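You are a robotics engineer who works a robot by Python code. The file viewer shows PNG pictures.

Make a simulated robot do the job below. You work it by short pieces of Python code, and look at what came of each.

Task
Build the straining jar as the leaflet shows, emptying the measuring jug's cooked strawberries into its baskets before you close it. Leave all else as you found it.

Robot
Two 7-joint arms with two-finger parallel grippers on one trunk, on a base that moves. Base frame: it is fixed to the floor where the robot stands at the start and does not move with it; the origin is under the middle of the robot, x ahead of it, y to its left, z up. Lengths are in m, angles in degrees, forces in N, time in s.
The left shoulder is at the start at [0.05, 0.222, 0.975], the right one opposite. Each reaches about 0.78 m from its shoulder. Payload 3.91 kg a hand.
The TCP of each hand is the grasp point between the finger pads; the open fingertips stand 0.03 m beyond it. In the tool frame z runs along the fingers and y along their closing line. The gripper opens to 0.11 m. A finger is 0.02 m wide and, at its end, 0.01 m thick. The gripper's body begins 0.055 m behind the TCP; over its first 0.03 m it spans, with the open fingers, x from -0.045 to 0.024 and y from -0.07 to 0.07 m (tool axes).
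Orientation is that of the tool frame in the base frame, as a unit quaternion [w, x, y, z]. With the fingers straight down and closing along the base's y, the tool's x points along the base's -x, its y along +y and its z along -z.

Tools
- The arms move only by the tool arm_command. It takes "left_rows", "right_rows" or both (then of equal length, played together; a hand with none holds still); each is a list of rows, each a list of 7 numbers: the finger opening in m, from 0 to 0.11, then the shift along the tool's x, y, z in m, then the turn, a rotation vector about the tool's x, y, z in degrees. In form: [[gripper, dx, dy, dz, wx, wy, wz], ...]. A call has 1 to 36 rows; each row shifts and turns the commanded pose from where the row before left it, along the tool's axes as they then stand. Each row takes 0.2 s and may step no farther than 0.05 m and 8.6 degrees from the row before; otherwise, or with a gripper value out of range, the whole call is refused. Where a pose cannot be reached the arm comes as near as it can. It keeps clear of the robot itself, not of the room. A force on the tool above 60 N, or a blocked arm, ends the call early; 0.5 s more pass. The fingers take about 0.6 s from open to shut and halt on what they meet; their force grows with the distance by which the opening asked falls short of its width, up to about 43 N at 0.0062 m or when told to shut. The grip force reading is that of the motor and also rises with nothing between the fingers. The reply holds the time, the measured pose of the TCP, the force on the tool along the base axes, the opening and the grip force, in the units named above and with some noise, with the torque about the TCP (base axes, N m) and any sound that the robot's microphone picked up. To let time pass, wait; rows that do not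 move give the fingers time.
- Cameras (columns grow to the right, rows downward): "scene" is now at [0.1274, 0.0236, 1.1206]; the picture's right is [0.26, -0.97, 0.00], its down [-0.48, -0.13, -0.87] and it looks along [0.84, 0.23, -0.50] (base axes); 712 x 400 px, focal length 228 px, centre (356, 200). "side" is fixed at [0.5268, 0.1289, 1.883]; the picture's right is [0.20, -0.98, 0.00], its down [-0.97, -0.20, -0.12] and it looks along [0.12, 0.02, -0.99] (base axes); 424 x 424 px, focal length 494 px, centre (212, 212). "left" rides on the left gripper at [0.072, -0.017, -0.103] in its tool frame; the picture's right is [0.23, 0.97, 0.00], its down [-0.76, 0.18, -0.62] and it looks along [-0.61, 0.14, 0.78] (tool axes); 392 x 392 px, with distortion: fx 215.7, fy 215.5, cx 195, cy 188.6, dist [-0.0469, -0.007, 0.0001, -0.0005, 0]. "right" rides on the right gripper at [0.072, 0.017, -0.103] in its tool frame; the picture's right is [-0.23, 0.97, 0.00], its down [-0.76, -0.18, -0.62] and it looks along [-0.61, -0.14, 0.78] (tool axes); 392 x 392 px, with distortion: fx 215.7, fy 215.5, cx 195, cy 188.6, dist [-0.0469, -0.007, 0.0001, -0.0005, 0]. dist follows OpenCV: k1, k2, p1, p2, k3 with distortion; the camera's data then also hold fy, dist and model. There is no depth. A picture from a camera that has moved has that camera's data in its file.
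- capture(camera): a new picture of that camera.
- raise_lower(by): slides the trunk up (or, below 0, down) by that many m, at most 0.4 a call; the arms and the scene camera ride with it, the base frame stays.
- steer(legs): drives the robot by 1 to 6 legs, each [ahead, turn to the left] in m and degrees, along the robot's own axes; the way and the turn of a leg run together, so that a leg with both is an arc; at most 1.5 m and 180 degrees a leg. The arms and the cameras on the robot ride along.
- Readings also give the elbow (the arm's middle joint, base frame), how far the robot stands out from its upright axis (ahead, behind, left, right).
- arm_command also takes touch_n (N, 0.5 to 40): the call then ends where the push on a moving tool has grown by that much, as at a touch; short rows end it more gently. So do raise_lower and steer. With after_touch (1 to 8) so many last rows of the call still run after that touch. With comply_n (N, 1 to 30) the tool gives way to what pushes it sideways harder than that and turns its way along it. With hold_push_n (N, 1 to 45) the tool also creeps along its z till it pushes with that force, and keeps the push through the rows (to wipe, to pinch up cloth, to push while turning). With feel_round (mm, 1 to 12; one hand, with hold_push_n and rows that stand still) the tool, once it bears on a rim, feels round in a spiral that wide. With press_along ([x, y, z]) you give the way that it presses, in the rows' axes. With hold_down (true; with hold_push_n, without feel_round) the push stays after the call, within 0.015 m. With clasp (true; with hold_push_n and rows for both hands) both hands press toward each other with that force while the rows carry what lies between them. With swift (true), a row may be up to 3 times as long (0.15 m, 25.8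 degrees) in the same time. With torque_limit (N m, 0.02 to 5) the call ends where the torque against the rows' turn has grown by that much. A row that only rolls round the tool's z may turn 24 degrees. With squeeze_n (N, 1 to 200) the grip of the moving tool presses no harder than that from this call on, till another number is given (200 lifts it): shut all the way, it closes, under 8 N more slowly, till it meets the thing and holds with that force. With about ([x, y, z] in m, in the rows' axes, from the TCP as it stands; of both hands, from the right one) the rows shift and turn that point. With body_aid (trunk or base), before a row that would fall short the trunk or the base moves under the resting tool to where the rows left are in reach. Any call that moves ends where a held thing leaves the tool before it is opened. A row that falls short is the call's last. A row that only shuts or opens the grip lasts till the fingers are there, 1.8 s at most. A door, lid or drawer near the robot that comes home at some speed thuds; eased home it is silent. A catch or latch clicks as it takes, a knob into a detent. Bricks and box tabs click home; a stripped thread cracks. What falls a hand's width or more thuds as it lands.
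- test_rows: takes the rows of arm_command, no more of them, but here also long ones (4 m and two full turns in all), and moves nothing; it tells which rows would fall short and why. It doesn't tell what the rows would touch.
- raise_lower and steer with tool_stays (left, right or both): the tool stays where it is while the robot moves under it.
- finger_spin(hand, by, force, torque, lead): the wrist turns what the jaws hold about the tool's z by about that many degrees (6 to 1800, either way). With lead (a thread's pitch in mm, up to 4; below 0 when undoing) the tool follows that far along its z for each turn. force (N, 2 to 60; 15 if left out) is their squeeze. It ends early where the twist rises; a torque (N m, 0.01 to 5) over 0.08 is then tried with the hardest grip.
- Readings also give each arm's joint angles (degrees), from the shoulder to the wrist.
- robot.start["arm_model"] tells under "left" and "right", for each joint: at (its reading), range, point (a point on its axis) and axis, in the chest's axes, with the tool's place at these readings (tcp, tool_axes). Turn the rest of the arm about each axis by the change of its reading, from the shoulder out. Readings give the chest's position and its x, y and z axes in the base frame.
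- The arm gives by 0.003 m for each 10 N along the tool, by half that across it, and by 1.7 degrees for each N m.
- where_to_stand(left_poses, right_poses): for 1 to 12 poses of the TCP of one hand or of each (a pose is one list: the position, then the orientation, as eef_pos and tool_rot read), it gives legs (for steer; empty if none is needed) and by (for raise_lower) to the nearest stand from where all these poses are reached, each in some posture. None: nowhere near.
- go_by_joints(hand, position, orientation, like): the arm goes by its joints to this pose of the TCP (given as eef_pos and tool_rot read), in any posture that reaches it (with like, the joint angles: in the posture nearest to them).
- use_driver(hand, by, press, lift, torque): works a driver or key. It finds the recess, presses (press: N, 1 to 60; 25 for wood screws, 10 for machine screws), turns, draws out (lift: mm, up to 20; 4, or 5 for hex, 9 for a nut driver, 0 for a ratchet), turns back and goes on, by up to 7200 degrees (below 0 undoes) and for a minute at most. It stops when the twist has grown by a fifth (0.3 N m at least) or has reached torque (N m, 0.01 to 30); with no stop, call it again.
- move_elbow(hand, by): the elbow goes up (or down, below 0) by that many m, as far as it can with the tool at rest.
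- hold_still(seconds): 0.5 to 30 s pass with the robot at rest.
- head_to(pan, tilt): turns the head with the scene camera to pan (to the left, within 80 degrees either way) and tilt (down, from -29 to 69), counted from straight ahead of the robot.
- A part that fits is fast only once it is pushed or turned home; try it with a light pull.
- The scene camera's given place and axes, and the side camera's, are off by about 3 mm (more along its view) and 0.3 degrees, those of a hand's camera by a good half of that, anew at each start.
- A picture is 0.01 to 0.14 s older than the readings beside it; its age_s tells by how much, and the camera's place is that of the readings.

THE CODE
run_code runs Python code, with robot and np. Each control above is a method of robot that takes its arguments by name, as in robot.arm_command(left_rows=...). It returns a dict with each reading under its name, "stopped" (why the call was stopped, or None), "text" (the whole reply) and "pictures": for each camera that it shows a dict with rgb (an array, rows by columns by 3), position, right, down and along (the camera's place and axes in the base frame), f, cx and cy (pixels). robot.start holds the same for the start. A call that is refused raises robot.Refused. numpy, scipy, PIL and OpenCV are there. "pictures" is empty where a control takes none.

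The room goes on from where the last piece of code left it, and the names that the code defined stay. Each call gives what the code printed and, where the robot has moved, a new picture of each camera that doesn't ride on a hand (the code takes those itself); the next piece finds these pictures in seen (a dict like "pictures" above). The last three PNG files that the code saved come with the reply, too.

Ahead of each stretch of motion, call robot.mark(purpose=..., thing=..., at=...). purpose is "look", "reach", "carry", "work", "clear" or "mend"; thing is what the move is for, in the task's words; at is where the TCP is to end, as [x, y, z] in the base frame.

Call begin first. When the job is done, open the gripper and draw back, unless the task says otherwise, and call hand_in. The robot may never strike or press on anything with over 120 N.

Request:
begin()

```text
The code runs in /workdir/runs/start0.
time_s: 0.0
left_eef_pos: [0.3329, 0.2276, 1.1592]
left_tool_rot: [0.0, 0.0, 1.0, 0.0]
left_ft_force: [0.3, -0.1, -0.6]
left_torque: [0.02, 0.0, -0.03]
left_gripper_width: 0.11
left_grasp_force: 0.1
left_joint angles: [-12.4, 146.7, 49.5, 81.6, 146.3, -112.6, 36.5]
left_elbow: [0.1183, 0.3723, 1.2226]
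right_eef_pos: [0.3394, -0.0352, 1.1215]
right_tool_rot: [0.0, 0.0, 1.0, 0.0]
right_ft_force: [-0.7, 0.5, 0.3]
right_torque: [0.01, 0.04, -0.01]
right_gripper_width: 0.1103
right_grasp_force: 0.1
right_joint angles: [133.1, 14.6, -80.8, 77.4, -49.9, 115.2, -104.3]
right_elbow: [0.2649, -0.2786, 1.1792]
trunk travel left (down, up): [-0.217, 0.265]
robot x, y, heading: [0.0017, -0.0015, 0.0]
stands out: [0.385, 0.293, 0.448, 0.344]
chest position: [-0.0006, 0.0002, 0.9744]
chest axes: [[1.0, 0.0, 0.0], [0.0, 1.0, 0.0], [0.0, 0.0, 1.0]]
head pan, tilt: [15.1, 29.7]
at 0 s; pictures: scene, side
```

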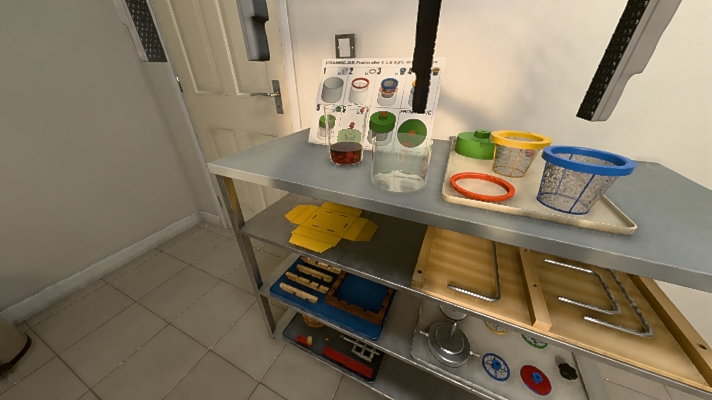

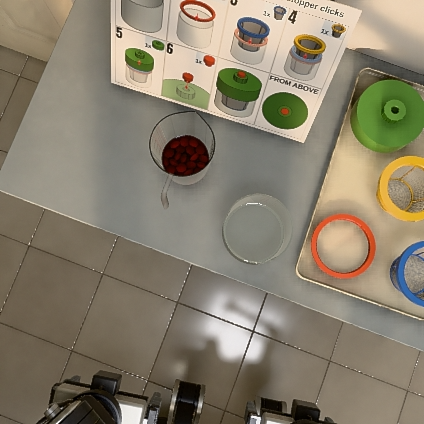

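```python
from PIL import Image
import cv2, json
print(robot.start.keys())
print(robot.start['arm_model'])
def save(im,name,box=None,s=1):
    a=im['rgb'] if isinstance(im,dict) else im
    I=Image.fromarray(np.asarray(a).astype(np.uint8))
    if box: I=I.crop(box)
    if s!=1: I=I.resize((int(I.width*s),int(I.height*s)),Image.LANCZOS)
    I.save(name)
P={}
for c in ['scene','side','left','right']:
    r=robot.capture(camera=c)
    P[c]=r['pictures'][c]
    print(c,{k:v for k,v in P[c].items() if k!='rgb'})
save(P['scene'],'a.png',(290,40,470,210),6)
save(P['left'],'b.png',None,2.5)
save(P['right'],'c.png',None,2.5)
```

```text
dict_keys(['stopped', 'text', 'time_s', 'left_eef_pos', 'left_tool_rot', 'left_ft_force', 'left_torque', 'left_gripper_width', 'left_grasp_force', 'left_joint angles', 'left_elbow', 'right_eef_pos', 'right_tool_rot', 'right_ft_force', 'right_torque', 'right_gripper_width', 'right_grasp_force', 'right_joint angles', 'right_elbow', 'trunk travel left (down, up)', 'robot x, y, heading', 'stands out', 'chest position', 'chest axes', 'head pan, tilt', 'pictures', 'arm_model'])
{'left': {'at': [-12.43, 146.67, 49.55, 81.59, 146.3, -112.63, 36.5], 'range': [[-66.0, 170.0], [-23.0, 147.0], [-147.0, 147.0], [2.0, 144.0], [-164.0, 164.0], [-115.0, 115.0], [-172.0, 172.0]], 'point': [[0.05, 0.1578, 0.0], [0.05, 0.2222, 0.0], [0.0661, 0.2713, 0.0728], [0.118, 0.373, 0.2482], [0.1878, 0.3352, 0.2991], [0.3332, 0.2278, 0.3745], [0.3332, 0.2278, 0.3195]], 'axis': [[0.0, -1.0, 0.0], [0.9766, 0.0, -0.2152], [-0.1798, -0.5494, -0.816], [0.6664, 0.5421, -0.5119], [-0.7421, 0.5486, -0.3851], [-0.5944, -0.8042, -0.0001], [-0.0004, 0.0002, 1.0]], 'slides': [False, False, False, False, False, False, False], 'tcp': [0.3332, 0.2277, 0.1845], 'tool_axes': [[-1.0, -0.0006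, -0.0004], [-0.0006, 1.0, -0.0002], [0.0004, -0.0002, -1.0]]}, 'right': {'at': [133.15, 14.63, -80.76, 77.36, -49.89, 115.16, -104.34], 'range': [[-66.0, 170.0], [-23.0, 147.0], [-147.0, 147.0], [2.0, 144.0], [-164.0, 164.0], [-115.0, 115.0], [-172.0, 172.0]], 'point': [[0.05, -0.1578, 0.0], [0.05, -0.2222, 0.0], [0.113, -0.2448, 0.0591], [0.2615, -0.2783, 0.2027], [0.2957, -0.2066, 0.2535], [0.3397, -0.0349, 0.3369], [0.3397, -0.0349, 0.2819]], 'axis': [[0.0, -1.0, 0.0], [0.6839, 0.0, -0.7296], [0.7059, -0.2526, 0.6617], [-0.7046, -0.1554, 0.6924], [0.2248, 0.8766, 0.4255], [-0.9687, 0.2482, 0.0004], [-0.0003, 0.0004, -1.0]], 'slides': [False, False, False, False, False, False, False], 'tcp': [0.3397, -0.0349, 0.1469], 'tool_axes': [[-1.0, 0.0006, 0.0003], [0.0006, 1.0, 0.0004], [-0.0003, 0.0004, -1.0]]}}
scene {'position': array([0.1274, 0.0236, 1.1206]), 'right': array([ 0.2608, -0.9654,  0.    ]), 'down': array([-0.4786, -0.1293, -0.8685]), 'along': array([ 0.8384,  0.2265, -0.4957]), 'f': 228.0, 'cx': 356.0, 'cy': 200.0, 'age_s': 0.047}
side {'position': array([0.5268, 0.1289, 1.883 ]), 'right': array([ 0.1975, -0.9803,  0.    ]), 'down': array([-0.9728, -0.196 , -0.1238]), 'along': array([ 0.1214,  0.0244, -0.9923]), 'f': 494.1, 'cx': 212.0, 'cy': 212.0, 'age_s': 0.057}
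left {'position': array([0.2601, 0.212 , 1.2629]), 'right': array([-0.2279,  0.9737, -0.0022]), 'down': array([0.7602, 0.1794, 0.6244]), 'along': array([ 0.6084,  0.1406, -0.7811]), 'f': 215.7, 'cx': 195.0, 'cy': 188.6, 'fy': 215.5, 'dist': array([-0.0469, -0.007 ,  0.0001, -0.0005,  0.    ]), 'model': 'radial', 'age_s': 0.016}
right {'position': array([ 0.2672, -0.0183,  1.2252]), 'right': array([ 2.275e-01,  9.738e-01, -7.000e-04]), 'down': array([ 0.762 , -0.1776,  0.6228]), 'along': array([ 0.6064, -0.1422, -0.7824]), 'f': 215.7, 'cx': 195.0, 'cy': 188.6, 'fy': 215.5, 'dist': array([-0.0469, -0.007 ,  0.0001, -0.0005,  0.    ]), 'model': 'radial', 'age_s': 0.043}
at 0 s; pictures: a.png, b.png, c.png
```

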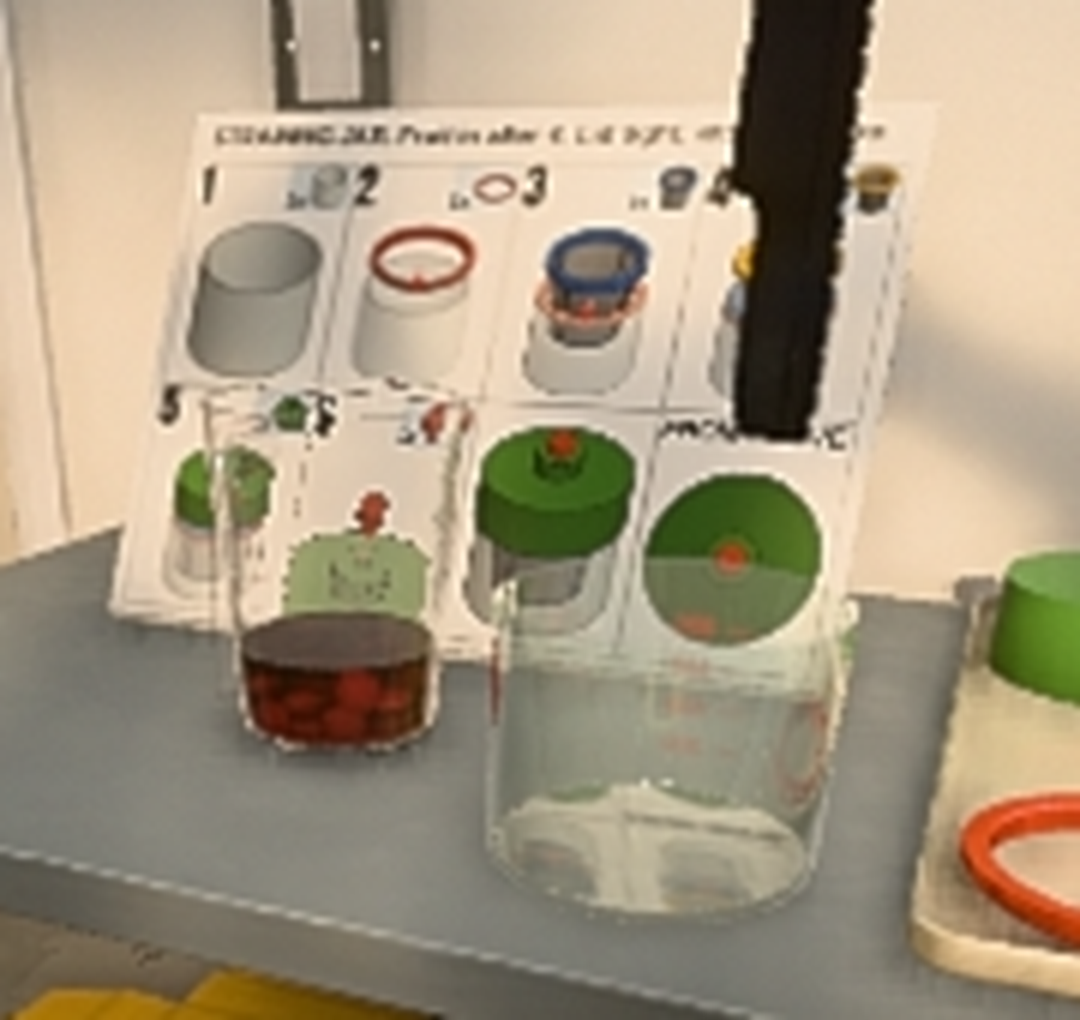

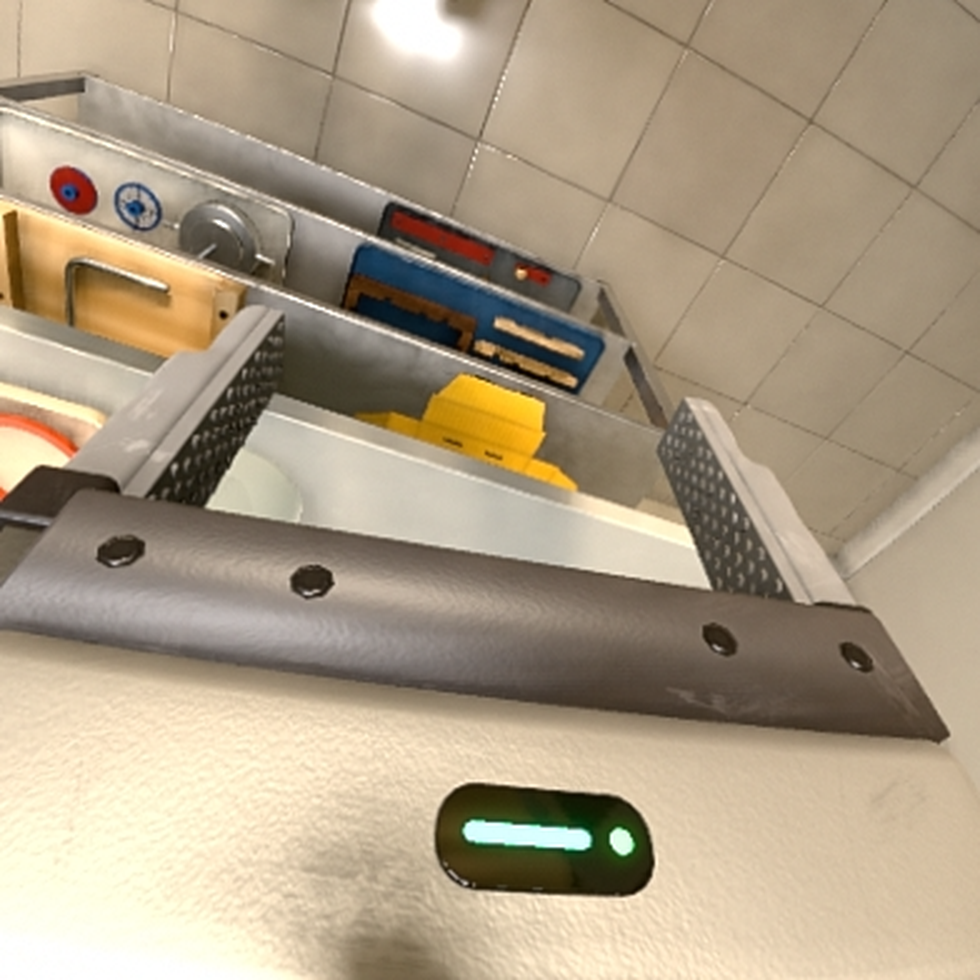

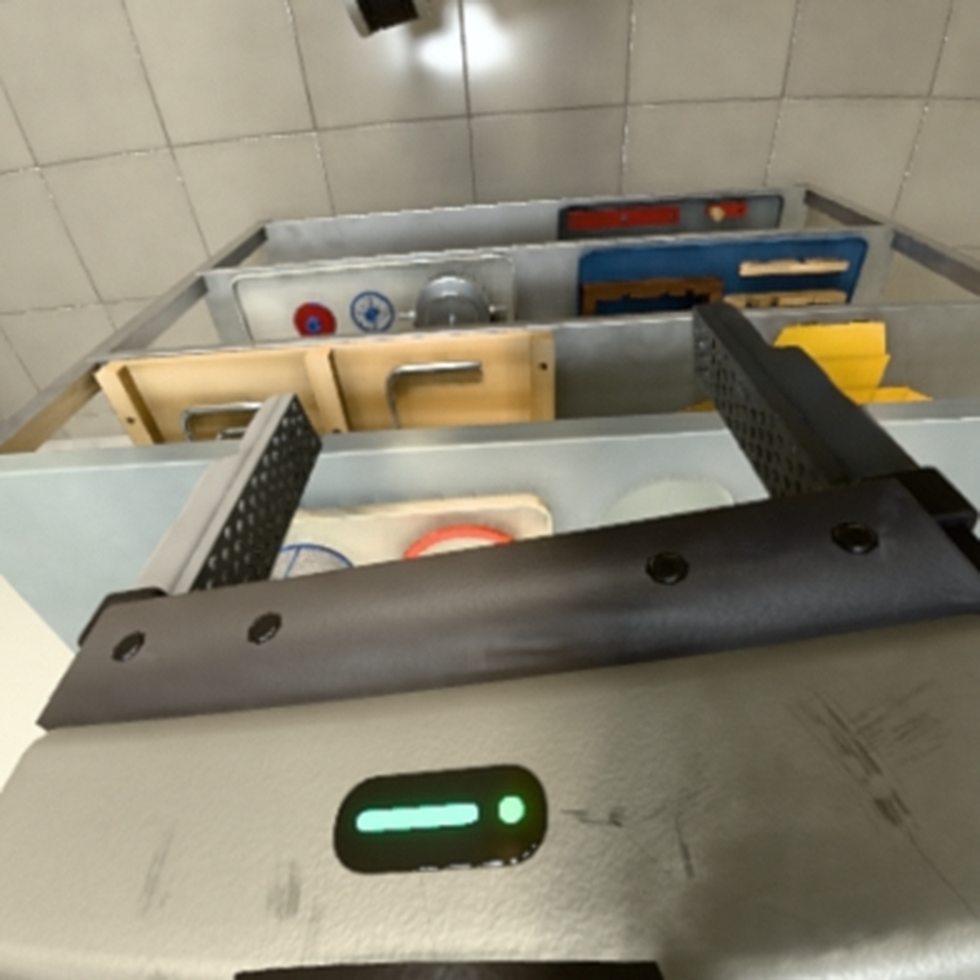

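```python
def avg(c,n=8):
    ims=[robot.capture(camera=c)['pictures'][c] for _ in range(n)]
    d=dict(ims[-1]); d['rgb']=np.mean([i['rgb'].astype(float) for i in ims],0); return d
S=avg('scene'); D=avg('side')
save(D,'a.png',(100,0,360,160),4.5)
save(S,'b.png',(430,110,650,240),5.5)
save(D,'c.png',(130,50,424,330),4)
print(robot.capture(camera='side')['text'])
```

```text
taken
at 0 s; pictures: a.png, b.png, c.png
```

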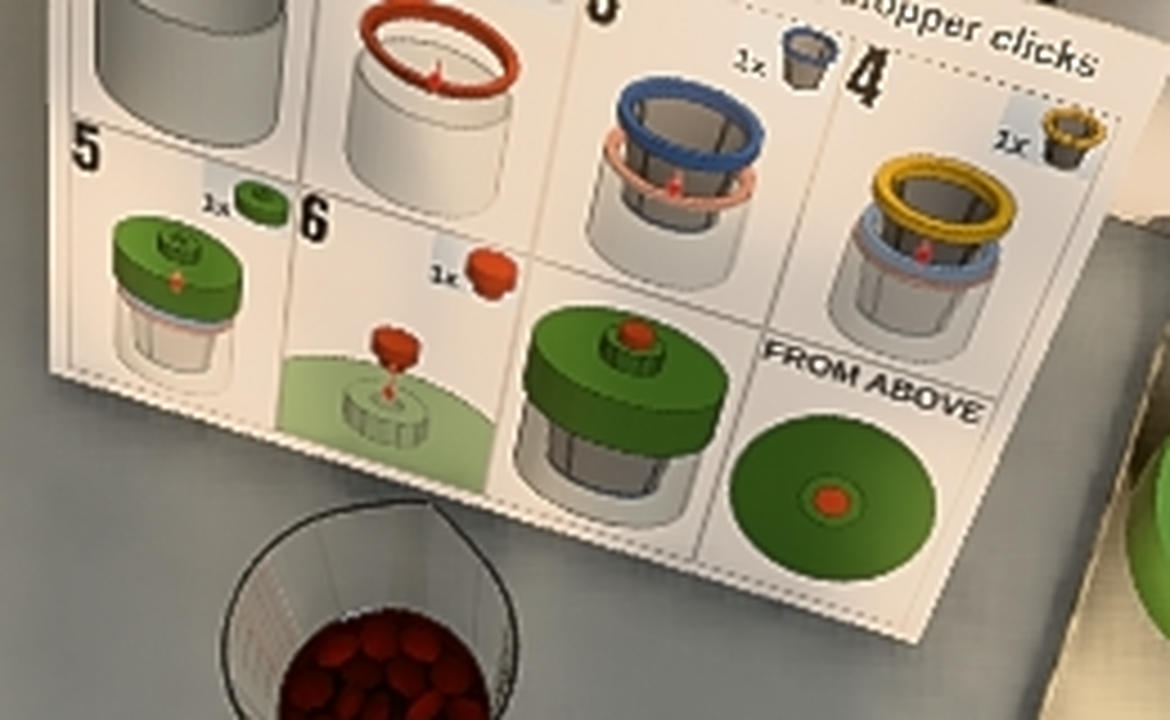

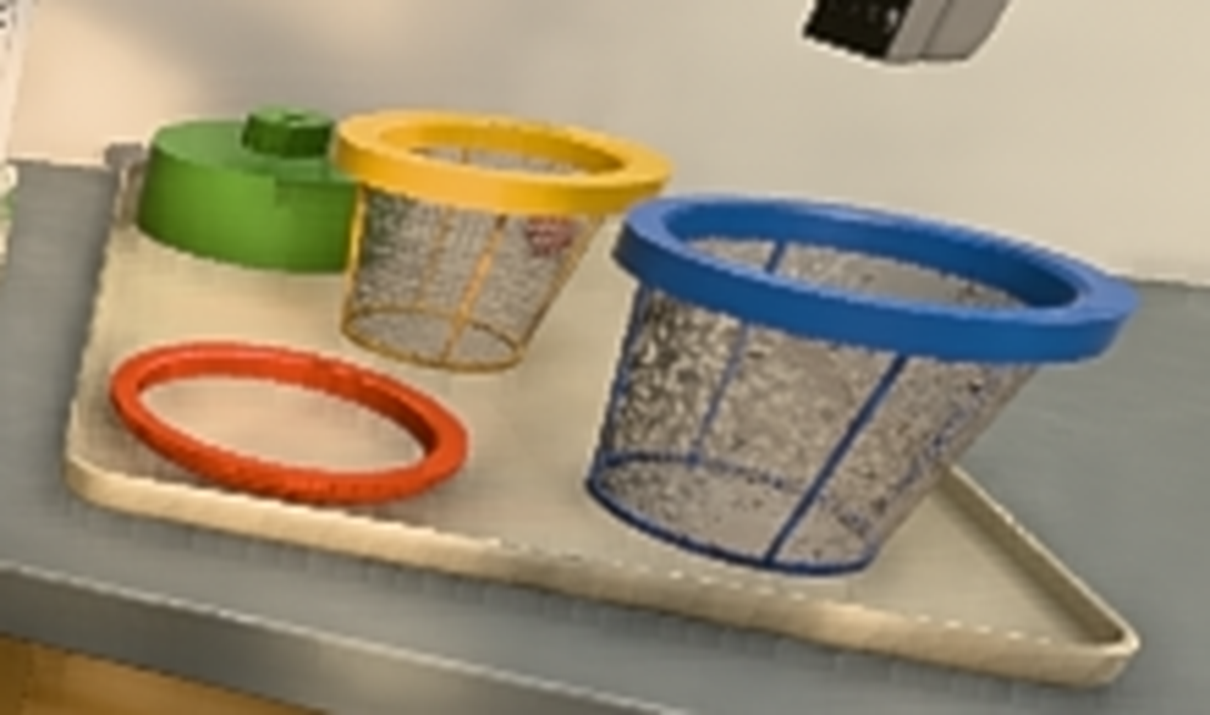

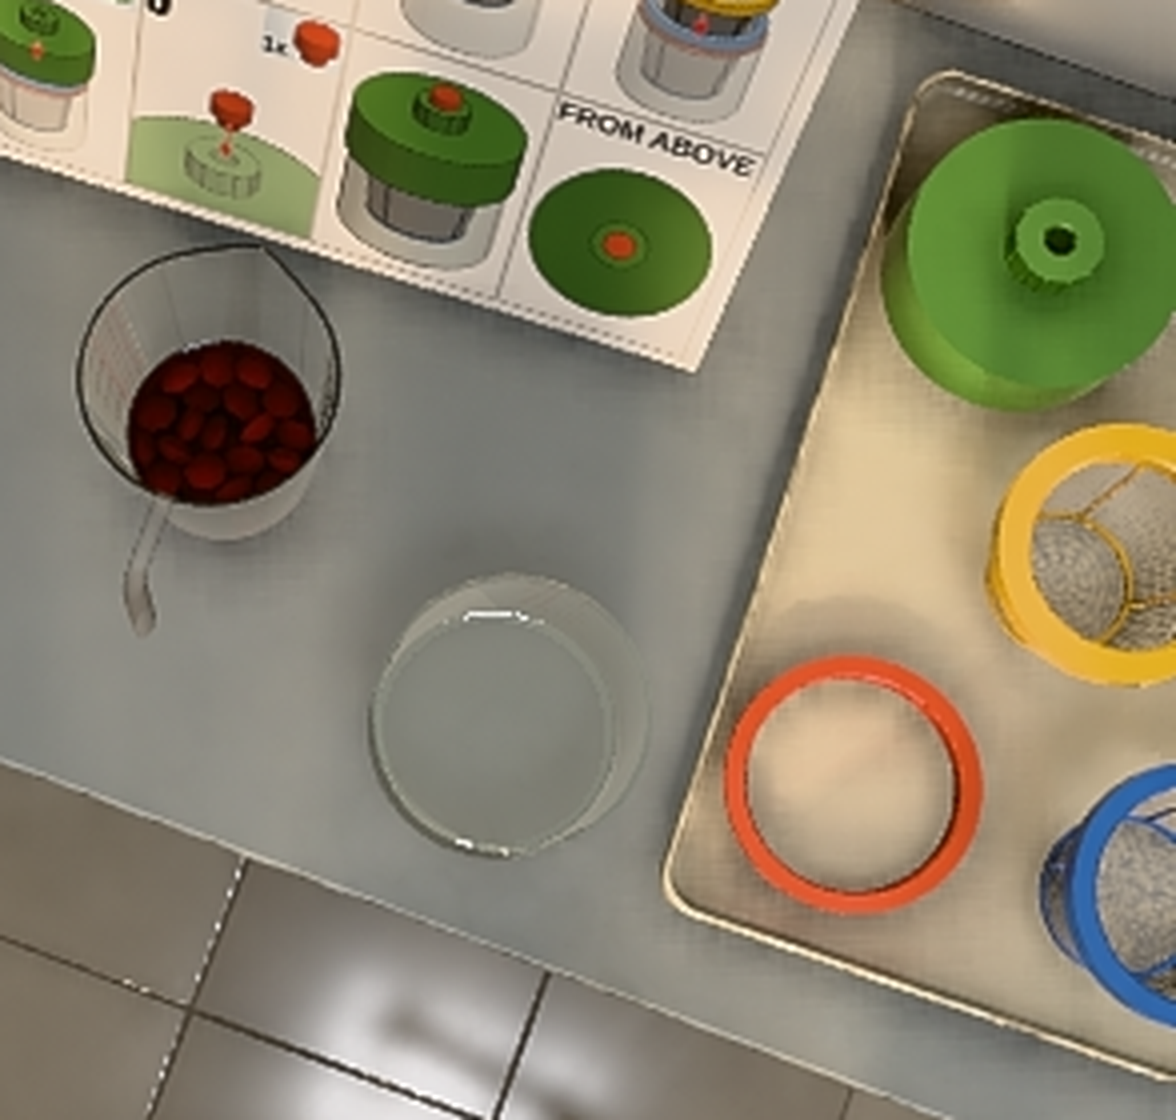

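```python
S=avg('scene',20)
save(S,'a.png',(318,52,450,82),10)
save(S,'b.png',(320,95,440,200),9)
save(S,'c.png',(440,120,570,210),9)
```

```text
at 0 s; pictures: a.png, b.png, c.png
```

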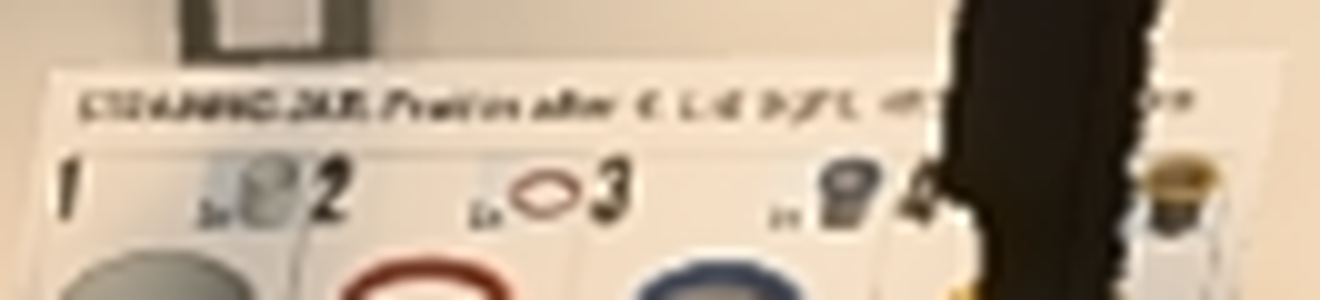

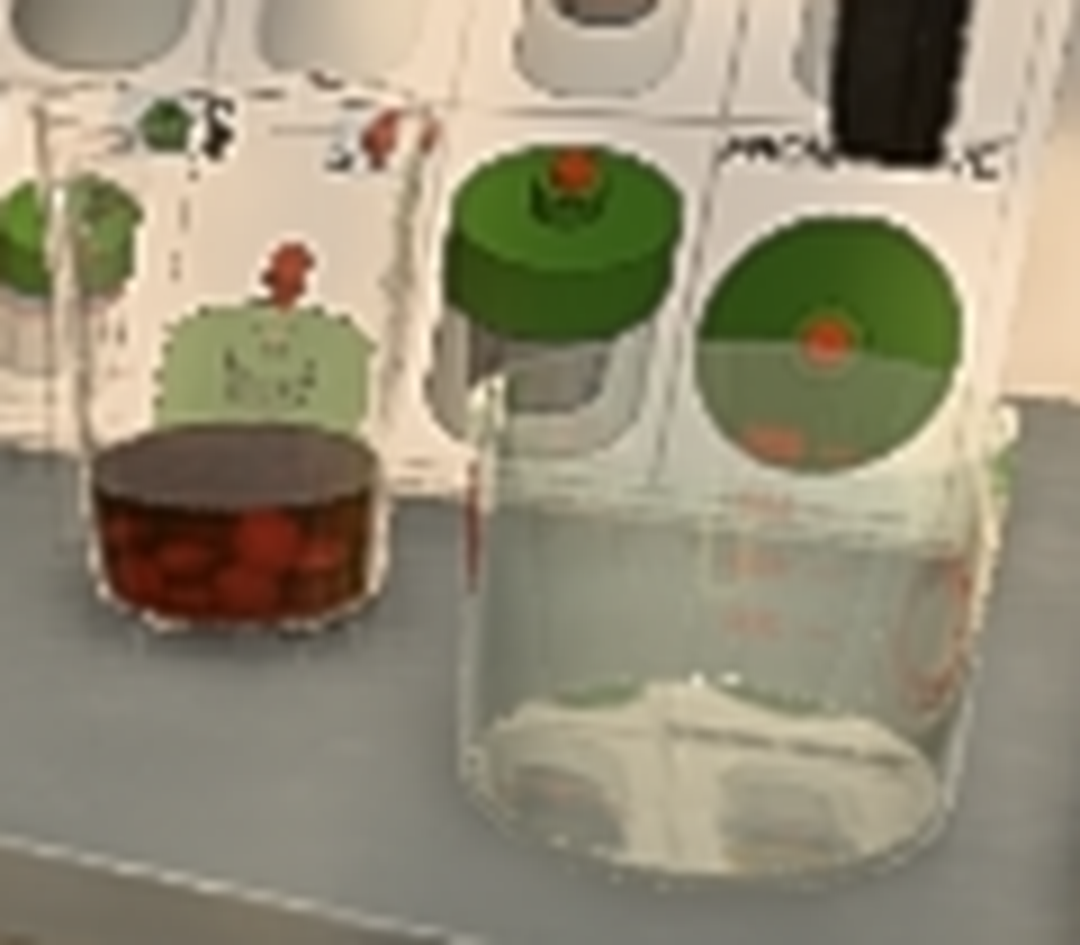

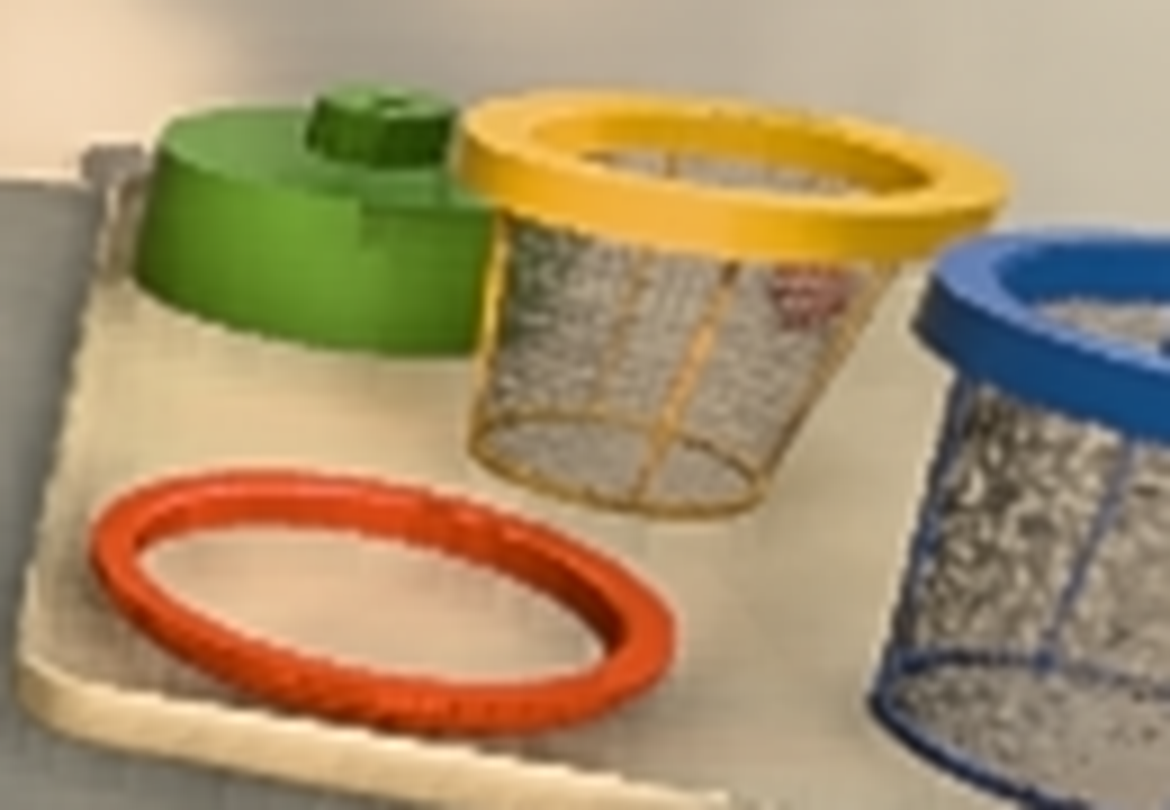

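```python
from scipy.spatial.transform import Rotation as Rot
from scipy.optimize import least_squares
from PIL import ImageDraw
def proj(c,X):
    X=np.atleast_2d(X)-c['position']
    x=X@c['right']; y=X@c['down']; z=X@c['along']
    x=x/z;y=y/z
    if 'dist' in c:
        k1,k2,p1,p2,k3=c['dist']; r2=x*x+y*y
        g=1+k1*r2+k2*r2**2+k3*r2**3
        x,y=x*g+2*p1*x*y+p2*(r2+2*x*x), y*g+p1*(r2+2*y*y)+2*p2*x*y
    return np.c_[c['cx']+c['f']*x, c['cy']+c.get('fy',c['f'])*y]
def ray(c,uv):
    u,v=uv
    x=(u-c['cx'])/c['f']; y=(v-c['cy'])/c.get('fy',c['f'])
    if 'dist' in c:
        x,y=cv2.undistortPoints(np.array([[[x,y]]],float),np.eye(3),np.array(c['dist'],float))[0,0]
    d=x*c['right']+y*c['down']+c['along']; return d/np.linalg.norm(d)
def onz(c,uv,z):
    d=ray(c,uv); return c['position']+d*(z-c['position'][2])/d[2]
def tri(*obs):
    A=np.zeros((3,3));b=np.zeros(3)
    for c,uv in obs:
        d=ray(c,uv);M=np.eye(3)-np.outer(d,d);A+=M;b+=M@c['position']
    X=np.linalg.solve(A,b)
    return X,[np.round(proj(c,X)[0]-uv,1) for c,uv in obs]
np.set_printoptions(precision=4,suppress=True)
sc=lambda x,y:(440+x/9,120+y/9)
sd=lambda x,y:(130+x/4,50+y/4)
print('lid hole',tri((S,sc(390,102)),(D,sd(1060,241))))
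print('ring ctr',tri((S,sc(378,585)),(D,sd(855,785))))
print('leaflet corner',tri((S,(290+108/6,40+610/6)),(D,(100+50/4.5,372/4.5))))
print('jar bottom',tri((S,(320+710/9,95+775/9)),(D,sd(492,725))))
print('jug liquid',tri((S,(320+235/9,95+467/9)),(D,sd(223,430))))
print('tray corner',tri((S,sc(25,660)),(D,sd(668,890))))
```

```text
lid hole (array([ 0.9039, -0.1606,  0.9587]), [array([-1.6,  0.2]), array([2.2, 0.6])])
ring ctr (array([ 0.6306, -0.1206,  0.9024]), [array([-2.,  0.]), array([1.9, 0.7])])
leaflet corner (array([0.8738, 0.4092, 0.8952]), [array([-1.1, -0.1]), array([ 1.9, -0.4])])
jar bottom (array([0.6267, 0.0591, 0.8918]), [array([-2.4, -0. ]), array([2.8, 0.3])])
jug liquid (array([0.7404, 0.2217, 0.9288]), [array([-1., -0.]), array([ 1.5, -0.2])])
tray corner (array([ 0.5618, -0.0367,  0.9056]), [array([-1.2, -0. ]), array([1.2, 0.3])])
at 0 s; pictures: none, as the robot has not moved
```

```python
D=avg('side',20)
def view(c,name,box,s,circles=(),pts=(),gain=None,grid=True,flip=False):
    a=np.asarray(c['rgb']).astype(float)
    if gain:
        sub=a[max(box[1],0):box[3],max(box[0],0):box[2]]
        lo,hi=np.percentile(sub,gain); a=np.clip((a-lo)/(hi-lo)*255,0,255)
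    I=Image.fromarray(a.astype(np.uint8)).crop(box); I=I.resize((int(I.width*s),int(I.height*s)),Image.BICUBIC)
    d=ImageDraw.Draw(I)
    T=lambda uv:(uv-np.array(box[:2]))*s
    for cc in circles:
        X=circ(*cc[:4],n=72)
        for p in T(proj(c,X)): d.ellipse([p[0]-1,p[1]-1,p[0]+1,p[1]+1],fill=cc[4] if len(cc)>4 else 'cyan')
    for X in pts:
        p=T(proj(c,np.array(X)))[0]; d.ellipse([p[0]-2,p[1]-2,p[0]+2,p[1]+2],fill='magenta')
    if grid:
        st=10 if s>=5 else 20
        for u in range((box[0]//st+1)*st,box[2],st):
            d.line([((u-box[0])*s,0),((u-box[0])*s,8)],fill='yellow'); d.text(((u-box[0])*s+2,8),str(u),fill='yellow')
        for v in range((box[1]//st+1)*st,box[3],st):
            d.line([(0,(v-box[1])*s),(8,(v-box[1])*s)],fill='yellow'); d.text((10,(v-box[1])*s-4),str(v),fill='yellow')
    if flip: I=I.rotate(180)
    I.save(name)
def circ(x,y,z,r,n=72):
    t=np.linspace(0,2*np.pi,n,endpoint=False); return np.c_[x+r*np.cos(t),y+r*np.sin(t),np.full(n,z)]
view(D,'a.png',(210,180,310,280),10,gain=(1,99))
view(D,'b.png',(130,100,230,220),10,gain=(1,95))
view(S,'c.png',(310,90,440,200),10,gain=(1,99.5))
for uv in [(0,190),(191,265),(424,351)]: print('edge',onz(D,uv,0.89))
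print('leaflet bottom',onz(D,(111,83),0.89),onz(D,(304,143),0.89))
print('back edge',onz(D,(352,50),0.89),onz(D,(424,76),0.89))
print('stopper',onz(S,sc(805,325),0.894))
```

```text
edge [0.6073 0.5855 0.89  ]
edge [0.5353 0.1734 0.89  ]
edge [ 0.4615 -0.3075  0.89  ]
leaflet bottom [0.8733 0.4143 0.89  ] [ 0.8262 -0.0043  0.89  ]
back edge [ 1.0446 -0.0684  0.89  ] [ 1.0179 -0.2258  0.89  ]
stopper [ 0.9061 -0.3096  0.894 ]
at 0 s; pictures: a.png, b.png, c.png
```

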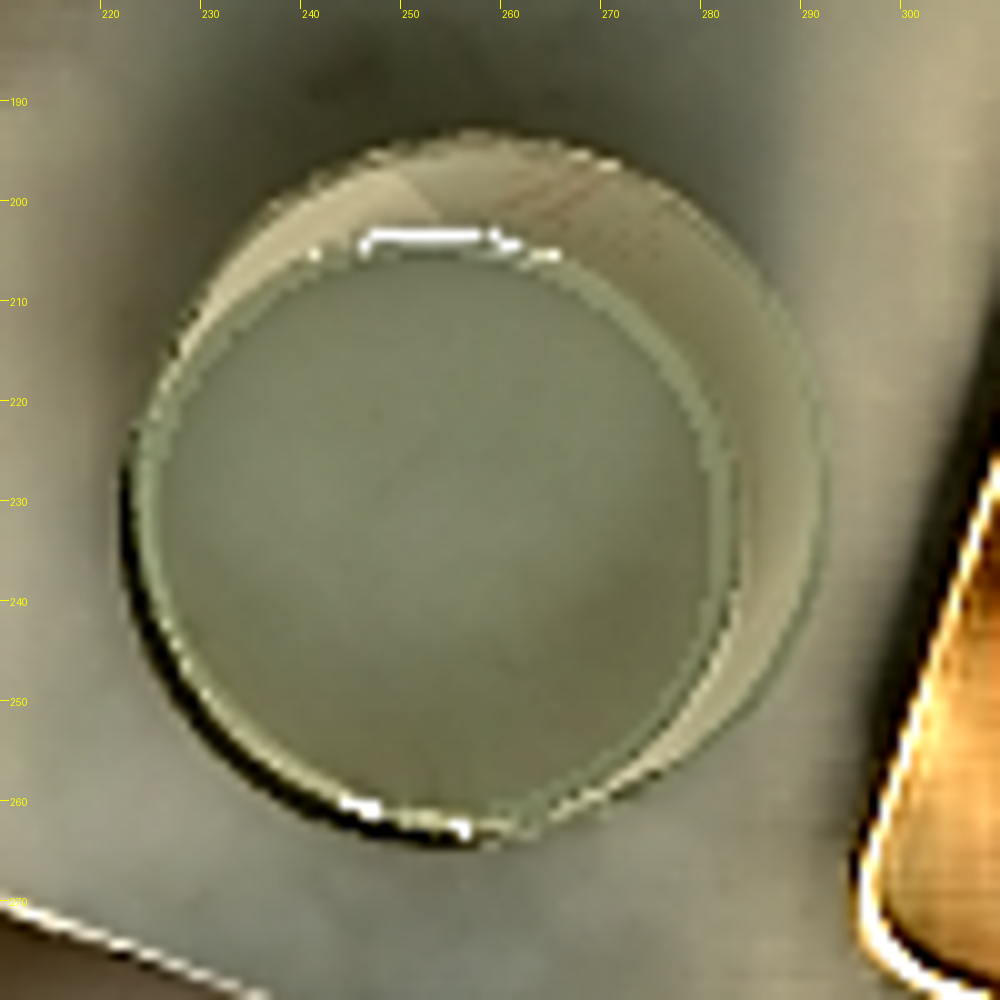

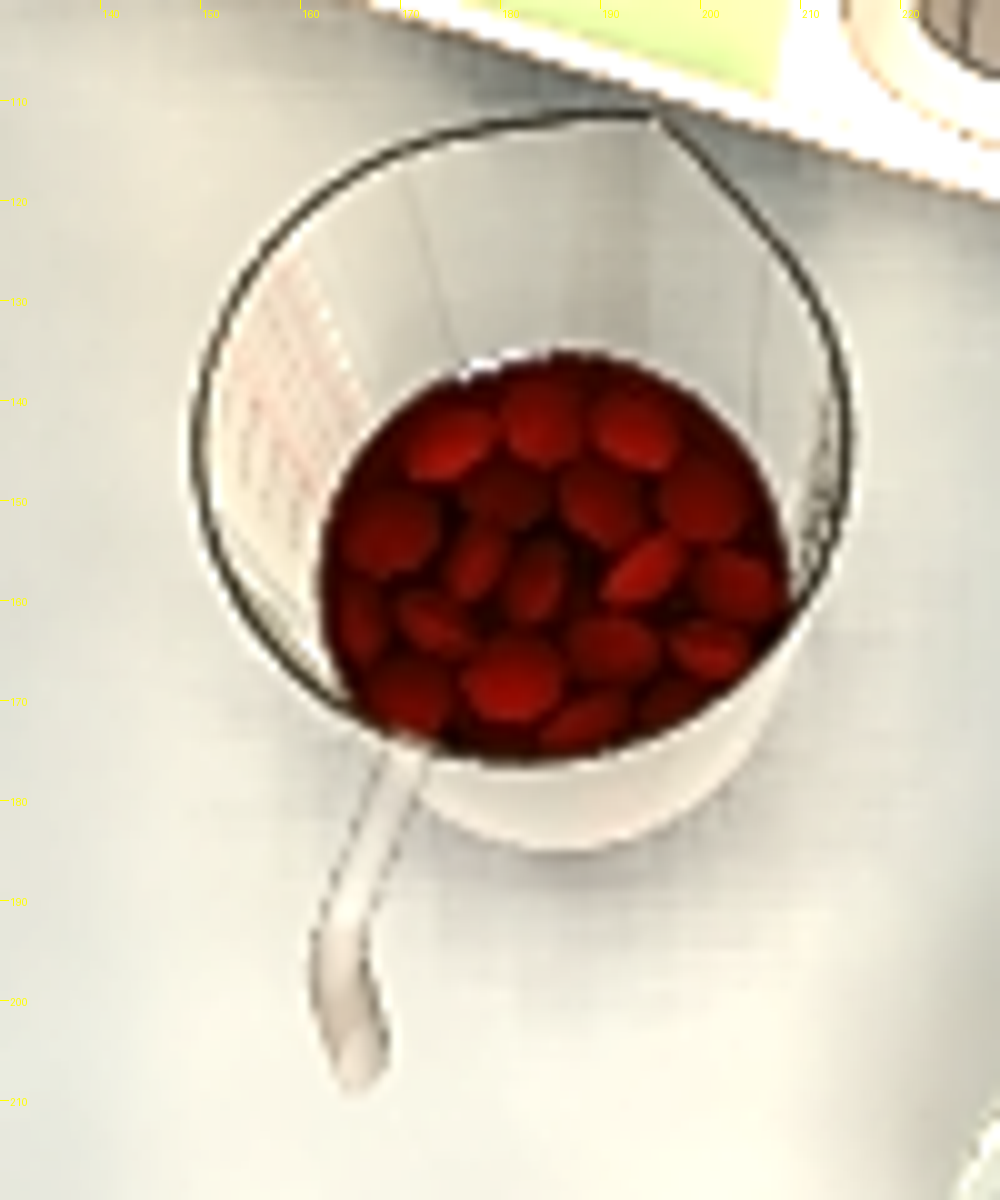

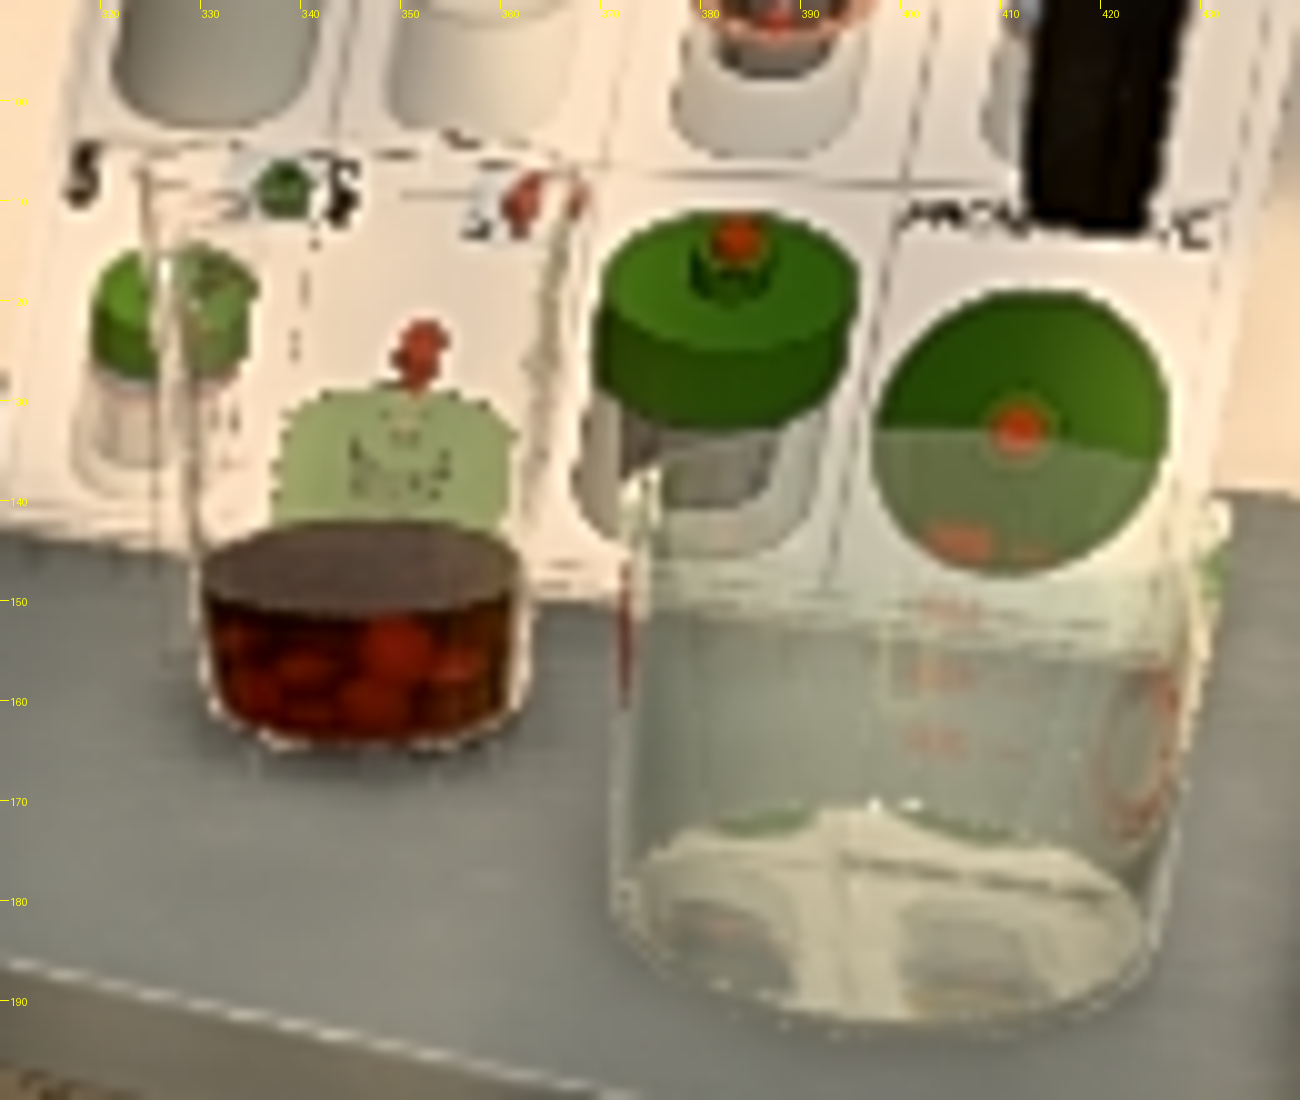

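```python
from scipy.ndimage import map_coordinates, gaussian_filter
from scipy.spatial import cKDTree
def cdist(c,p,uvs):
    Q=proj(c,circ(*p,n=720)); uvs=np.atleast_2d(uvs)
    _,i=cKDTree(Q).query(uvs)
    t=Q[(i+1)%720]-Q[i-1]; t/=np.linalg.norm(t,axis=1)[:,None]
    e=uvs-Q[i]; return e[:,0]*t[:,1]-e[:,1]*t[:,0]
def adj(c,dp=(0,0,0),dr=(0,0,0)):
    d=dict(c); R=Rot.from_rotvec(np.radians(dr)).as_matrix()
    d['position']=c['position']+np.array(dp)
    for k in['right','down','along']: d[k]=R@c[k]
    return d
def fitc(obs,p0,fix={}):
    free=[i for i in range(4) if i not in fix]
    def full(q):
        p=np.array(p0,float); p[free]=q
        for k,v in fix.items(): p[k]=v
        return p
    r=least_squares(lambda q:np.concatenate([cdist(c,full(q),u) for c,u in obs]),np.array(p0,float)[free],x_scale=0.001,diff_step=None,loss='soft_l1',f_scale=0.5)
    return full(r.x),np.sqrt(np.mean(r.fun**2))
S1=adj(S,(0,0.002,0),(0,0,0.15)); D1=adj(D,(0,-0.004,0))
f=lambda fn,L:np.array([fn(*p) for p in L])
s3=lambda x,y:(310+x/10,90+y/10)
dj=lambda x,y:(210+x/10,180+y/10)
dg=lambda x,y:(130+x/10,100+y/10)
sb=lambda x,y:(430+x/5.5,110+y/5.5)
items={
'jar top':([(S1,f(s3,[(880,429),(1000,437),(1150,460),(622,490),(1232,525)])),(D1,f(dj,[(480,130),(833,490),(730,235),(240,230),(740,725),(500,845)]))],[.627,.06,1.0,.063]),
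'jar bot':([(S1,f(s3,[(610,905),(700,992),(900,1037),(1080,1010),(1165,925)])),(D1,f(dj,[(121,520),(210,745),(440,848)]))],[.627,.06,.89,.063]),
'ring top out':([(S1,f(sc,[(91,545),(280,468),(480,508),(675,625)])),(D1,f(sd,[(724,785),(855,655),(984,785),(855,913)]))],[.63,-.12,.9,.065]),
'ring top in':([(S1,f(sc,[(137,555),(280,648),(450,685),(622,628),(290,487)])),(D1,f(sd,[(748,785),(855,676),(964,785),(855,891)]))],[.63,-.12,.9,.055]),
'yel top out':([(S1,f(sc,[(463,125),(620,88),(820,108),(1011,182),(800,222),(560,180)])),(D1,f(sd,[(998,555),(1128,423),(1128,680),(1036,463)]))],[.75,-.22,.97,.06]),
'yel top in':([(S1,f(sc,[(531,135),(650,108),(931,178),(780,197)])),(D1,f(sd,[(1032,555),(1128,457),(1128,649)]))],[.75,-.22,.97,.045]),
'lid top':([(S1,f(sc,[(157,138),(280,106),(360,200),(220,176)])),(D1,f(sd,[(908,250),(1040,118),(1045,388),(1176,210)]))],[.9,-.16,.94,.067]),
'knob top':([(S1,f(sc,[(314,101),(385,85),(460,108),(390,123)])),(D1,f(sd,[(1017,241),(1060,198),(1104,241),(1060,284)]))],[.9,-.16,.96,.02]),
'blue top out':([(S1,f(sb,[(624,222),(750,192),(950,215),(1138,295),(1030,326),(800,291)])),(D1,f(sd,[(1080,895),(1120,795),(1176,764),(1120,992),(1176,1024)]))],[.58,-.27,.98,.06]),
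'blue top in':([(S1,f(sb,[(664,224),(760,203),(1076,285),(1000,309),(800,276)])),(D1,f(sd,[(1104,895),(1140,812),(1176,790),(1140,975),(1176,998)]))],[.58,-.27,.98,.05]),
'jug top':([(S1,f(s3,[(135,170),(585,185)])),(D1,f(dg,[(188,440),(290,205),(858,440),(525,775),(280,672),(790,625)]))],[.74,.22,1.04,.056]),
'jug bot':([(S1,f(s3,[(205,700),(370,752),(525,705)])),(D1,f(dg,[(565,852),(440,810),(720,780)]))],[.74,.22,.89,.045]),
'jug liq':([(S1,f(s3,[(202,565),(370,518),(523,570),(370,615)])),(D1,f(dg,[(320,580),(555,348),(790,590),(390,412)]))],[.74,.22,.93,.045]),
}
C0={}
for k,(o,p) in items.items():
    C0[k],e=fitc(o,p); print(k,C0[k],round(e,2))
print('yel bot',fitc([(S1,f(sc,[(468,450),(560,408),(660,520),(768,488)])),(D1,f(sd,[(1075,515),(1130,590),(1105,645)]))],[.75,-.22,.9,.035]))
print('blue bot',fitc([(S1,f(sb,[(586,485),(680,545),(800,575),(875,555),(690,455)]))],[.58,-.27,.9,.04],{2:0.895}))
print('spout',onz(D1,dg(655,112),C0['jug top'][2]),'handle',onz(D1,dg(410,745),1.03),onz(D1,dg(338,960),1.02),onz(D1,dg(360,1090),0.93))
```

```text
jar top [0.6234 0.0589 0.9903 0.0641] 0.33
jar bot [0.6236 0.0582 0.8948 0.0641] 0.19
ring top out [ 0.6319 -0.119   0.9051  0.0639] 0.23
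ring top in [ 0.6323 -0.1198  0.9041  0.0533] 0.29
yel top out [ 0.7541 -0.2072  0.9829  0.0607] 0.72
yel top in [ 0.7534 -0.2065  0.9833  0.0448] 0.14
lid top [ 0.9041 -0.1597  0.9423  0.0684] 0.14
knob top [ 0.9044 -0.1604  0.9586  0.0215] 0.36
blue top out [ 0.6047 -0.263   0.9902  0.0601] 0.85
blue top in [ 0.6046 -0.2617  0.9906  0.0481] 0.64
jug top [0.7386 0.2212 1.034  0.0593] 0.42
jug bot [0.7386 0.2212 0.8918 0.0469] 0.28
jug liq [0.7388 0.2209 0.9309 0.0463] 0.11
yel bot (array([ 0.7508, -0.2045,  0.8969,  0.038 ]), np.float64(0.3580546397137682))
blue bot (array([ 0.6051, -0.261 ,  0.895 ,  0.0411]), np.float64(0.4699206927662635))
spout [0.8018 0.2102 1.034 ] handle [0.682  0.2296 1.03  ] [0.6435 0.2353 1.02  ] [0.6315 0.2372 0.93  ]
at 0 s; pictures: none, as the robot has not moved
```

```python
for uv in [(140,3),(146,15),(168,8)]:
    print([onz(P['right'],uv,z) for z in (0,0.1,0.2)])
AM=robot.start['arm_model']
def fk(h,q,all=False):
    m=AM[h]; R=np.eye(3); t=np.zeros(3); pts=[];axs=[]
    for i in range(7):
        a=np.array(m['axis'][i]);a=a/np.linalg.norm(a); p=np.array(m['point'][i])
        pts.append(R@p+t); axs.append(R@a)
        Ri=cv2.Rodrigues(a*np.radians(q[i]-m['at'][i]))[0]
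        t=t+R@(p-Ri@p); R=R@Ri
    pos=R@np.array(m['tcp'])+t; Rt=R@np.array(m['tool_axes']).T
    return (pos,Rt,np.array(pts),np.array(axs)) if all else (pos,Rt)
for h in AM: 
    print(h,fk(h,[0]*7,True))
def q2R(q): return Rot.from_quat([q[1],q[2],q[3],q[0]]).as_matrix()
def R2q(R): q=Rot.from_matrix(R).as_quat(); return [float(q[3]),float(q[0]),float(q[1]),float(q[2])]
Rz=lambda a:Rot.from_euler('z',a,degrees=True).as_matrix()
Ry=lambda a:Rot.from_euler('y',a,degrees=True).as_matrix()
Rx=lambda a:Rot.from_euler('x',a,degrees=True).as_matrix()
DOWN=q2R([0,0,1,0])
def ori(yaw,tilt=0,roll=0): return Rz(yaw)@Ry(-tilt)@DOWN@Rz(roll)
print(robot.where_to_stand(right_poses=[[0.904,-0.16,0.975]+R2q(ori(0)),[0.906,-0.31,0.935]+R2q(ori(0))]))
print(robot.where_to_stand(right_poses=[[0.89,-0.16,0.97]+R2q(ori(0,45,180)),[0.89,-0.31,0.93]+R2q(ori(0,45,180))]))
view(P['right'],'a.png',(100,0,220,60),8)
view(D,'b.png',(0,330,424,424),3)
```

```text
[array([ 0.1368, -0.2385,  0.    ]), array([ 0.1475, -0.2205,  0.1   ]), array([ 0.1581, -0.2026,  0.2   ])]
[array([ 0.1859, -0.2279,  0.    ]), array([ 0.1926, -0.2108,  0.1   ]), array([ 0.1992, -0.1937,  0.2   ])]
[array([ 0.1849, -0.1233,  0.    ]), array([ 0.1916, -0.1147,  0.1   ]), array([ 0.1983, -0.1062,  0.2   ])]
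left (array([ 0.05  ,  0.2223, -0.7756]), array([[-1.    , -0.0001,  0.0001],
       [-0.0001,  1.    ,  0.    ],
       [-0.0001,  0.    , -1.    ]]), array([[ 0.05  ,  0.1578,  0.    ],
       [ 0.05  ,  0.2222,  0.    ],
       [ 0.0501,  0.2221, -0.0893],
       [ 0.0701,  0.2222, -0.2976],
       [ 0.05  ,  0.2223, -0.3897],
       [ 0.05  ,  0.2223, -0.5856],
       [ 0.05  ,  0.2223, -0.6406]]), array([[ 0.    , -1.    ,  0.    ],
       [ 1.    ,  0.    ,  0.0001],
       [-0.    , -0.0001,  1.    ],
       [-0.    , -1.    , -0.    ],
       [-0.    , -0.    ,  1.    ],
       [ 0.    , -1.    , -0.0001],
       [-0.0001, -0.    ,  1.    ]]))
right (array([ 0.0501, -0.2222, -0.7756]), array([[-1.    ,  0.0001,  0.0001],
       [ 0.0001,  1.    , -0.    ],
       [-0.0001, -0.    , -1.    ]]), array([[ 0.05  , -0.1578,  0.    ],
       [ 0.05  , -0.2222,  0.    ],
       [ 0.05  , -0.2222, -0.0893],
       [ 0.07  , -0.2222, -0.2976],
       [ 0.0501, -0.2222, -0.3898],
       [ 0.05  , -0.2222, -0.5856],
       [ 0.05  , -0.2222, -0.6406]]), array([[ 0.    , -1.    ,  0.    ],
       [-1.    ,  0.    ,  0.    ],
       [-0.    , -0.    , -1.    ],
       [-0.    , -1.    , -0.    ],
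       [-0.    ,  0.    , -1.    ],
       [-0.    , -1.    ,  0.    ],
       [ 0.0001, -0.    , -1.    ]]))
{'stopped': None, 'text': 'legs: [[0.0, -45.0], [0.2121, 0.0], [0.0, 105.0]]\nby: 0.2', 'legs': [[0.0, -45.0], [0.2121, 0.0], [0.0, 105.0]], 'by': 0.2, 'pictures': {}}
{'stopped': None, 'text': 'legs: [[0.0, -26.6], [0.1677, 0.0], [0.0, 56.6]]\nby: 0.1', 'legs': [[0.0, -26.6], [0.1677, 0.0], [0.0, 56.6]], 'by': 0.1, 'pictures': {}}
at 0 s; pictures: scene, side, a.png, b.png
```

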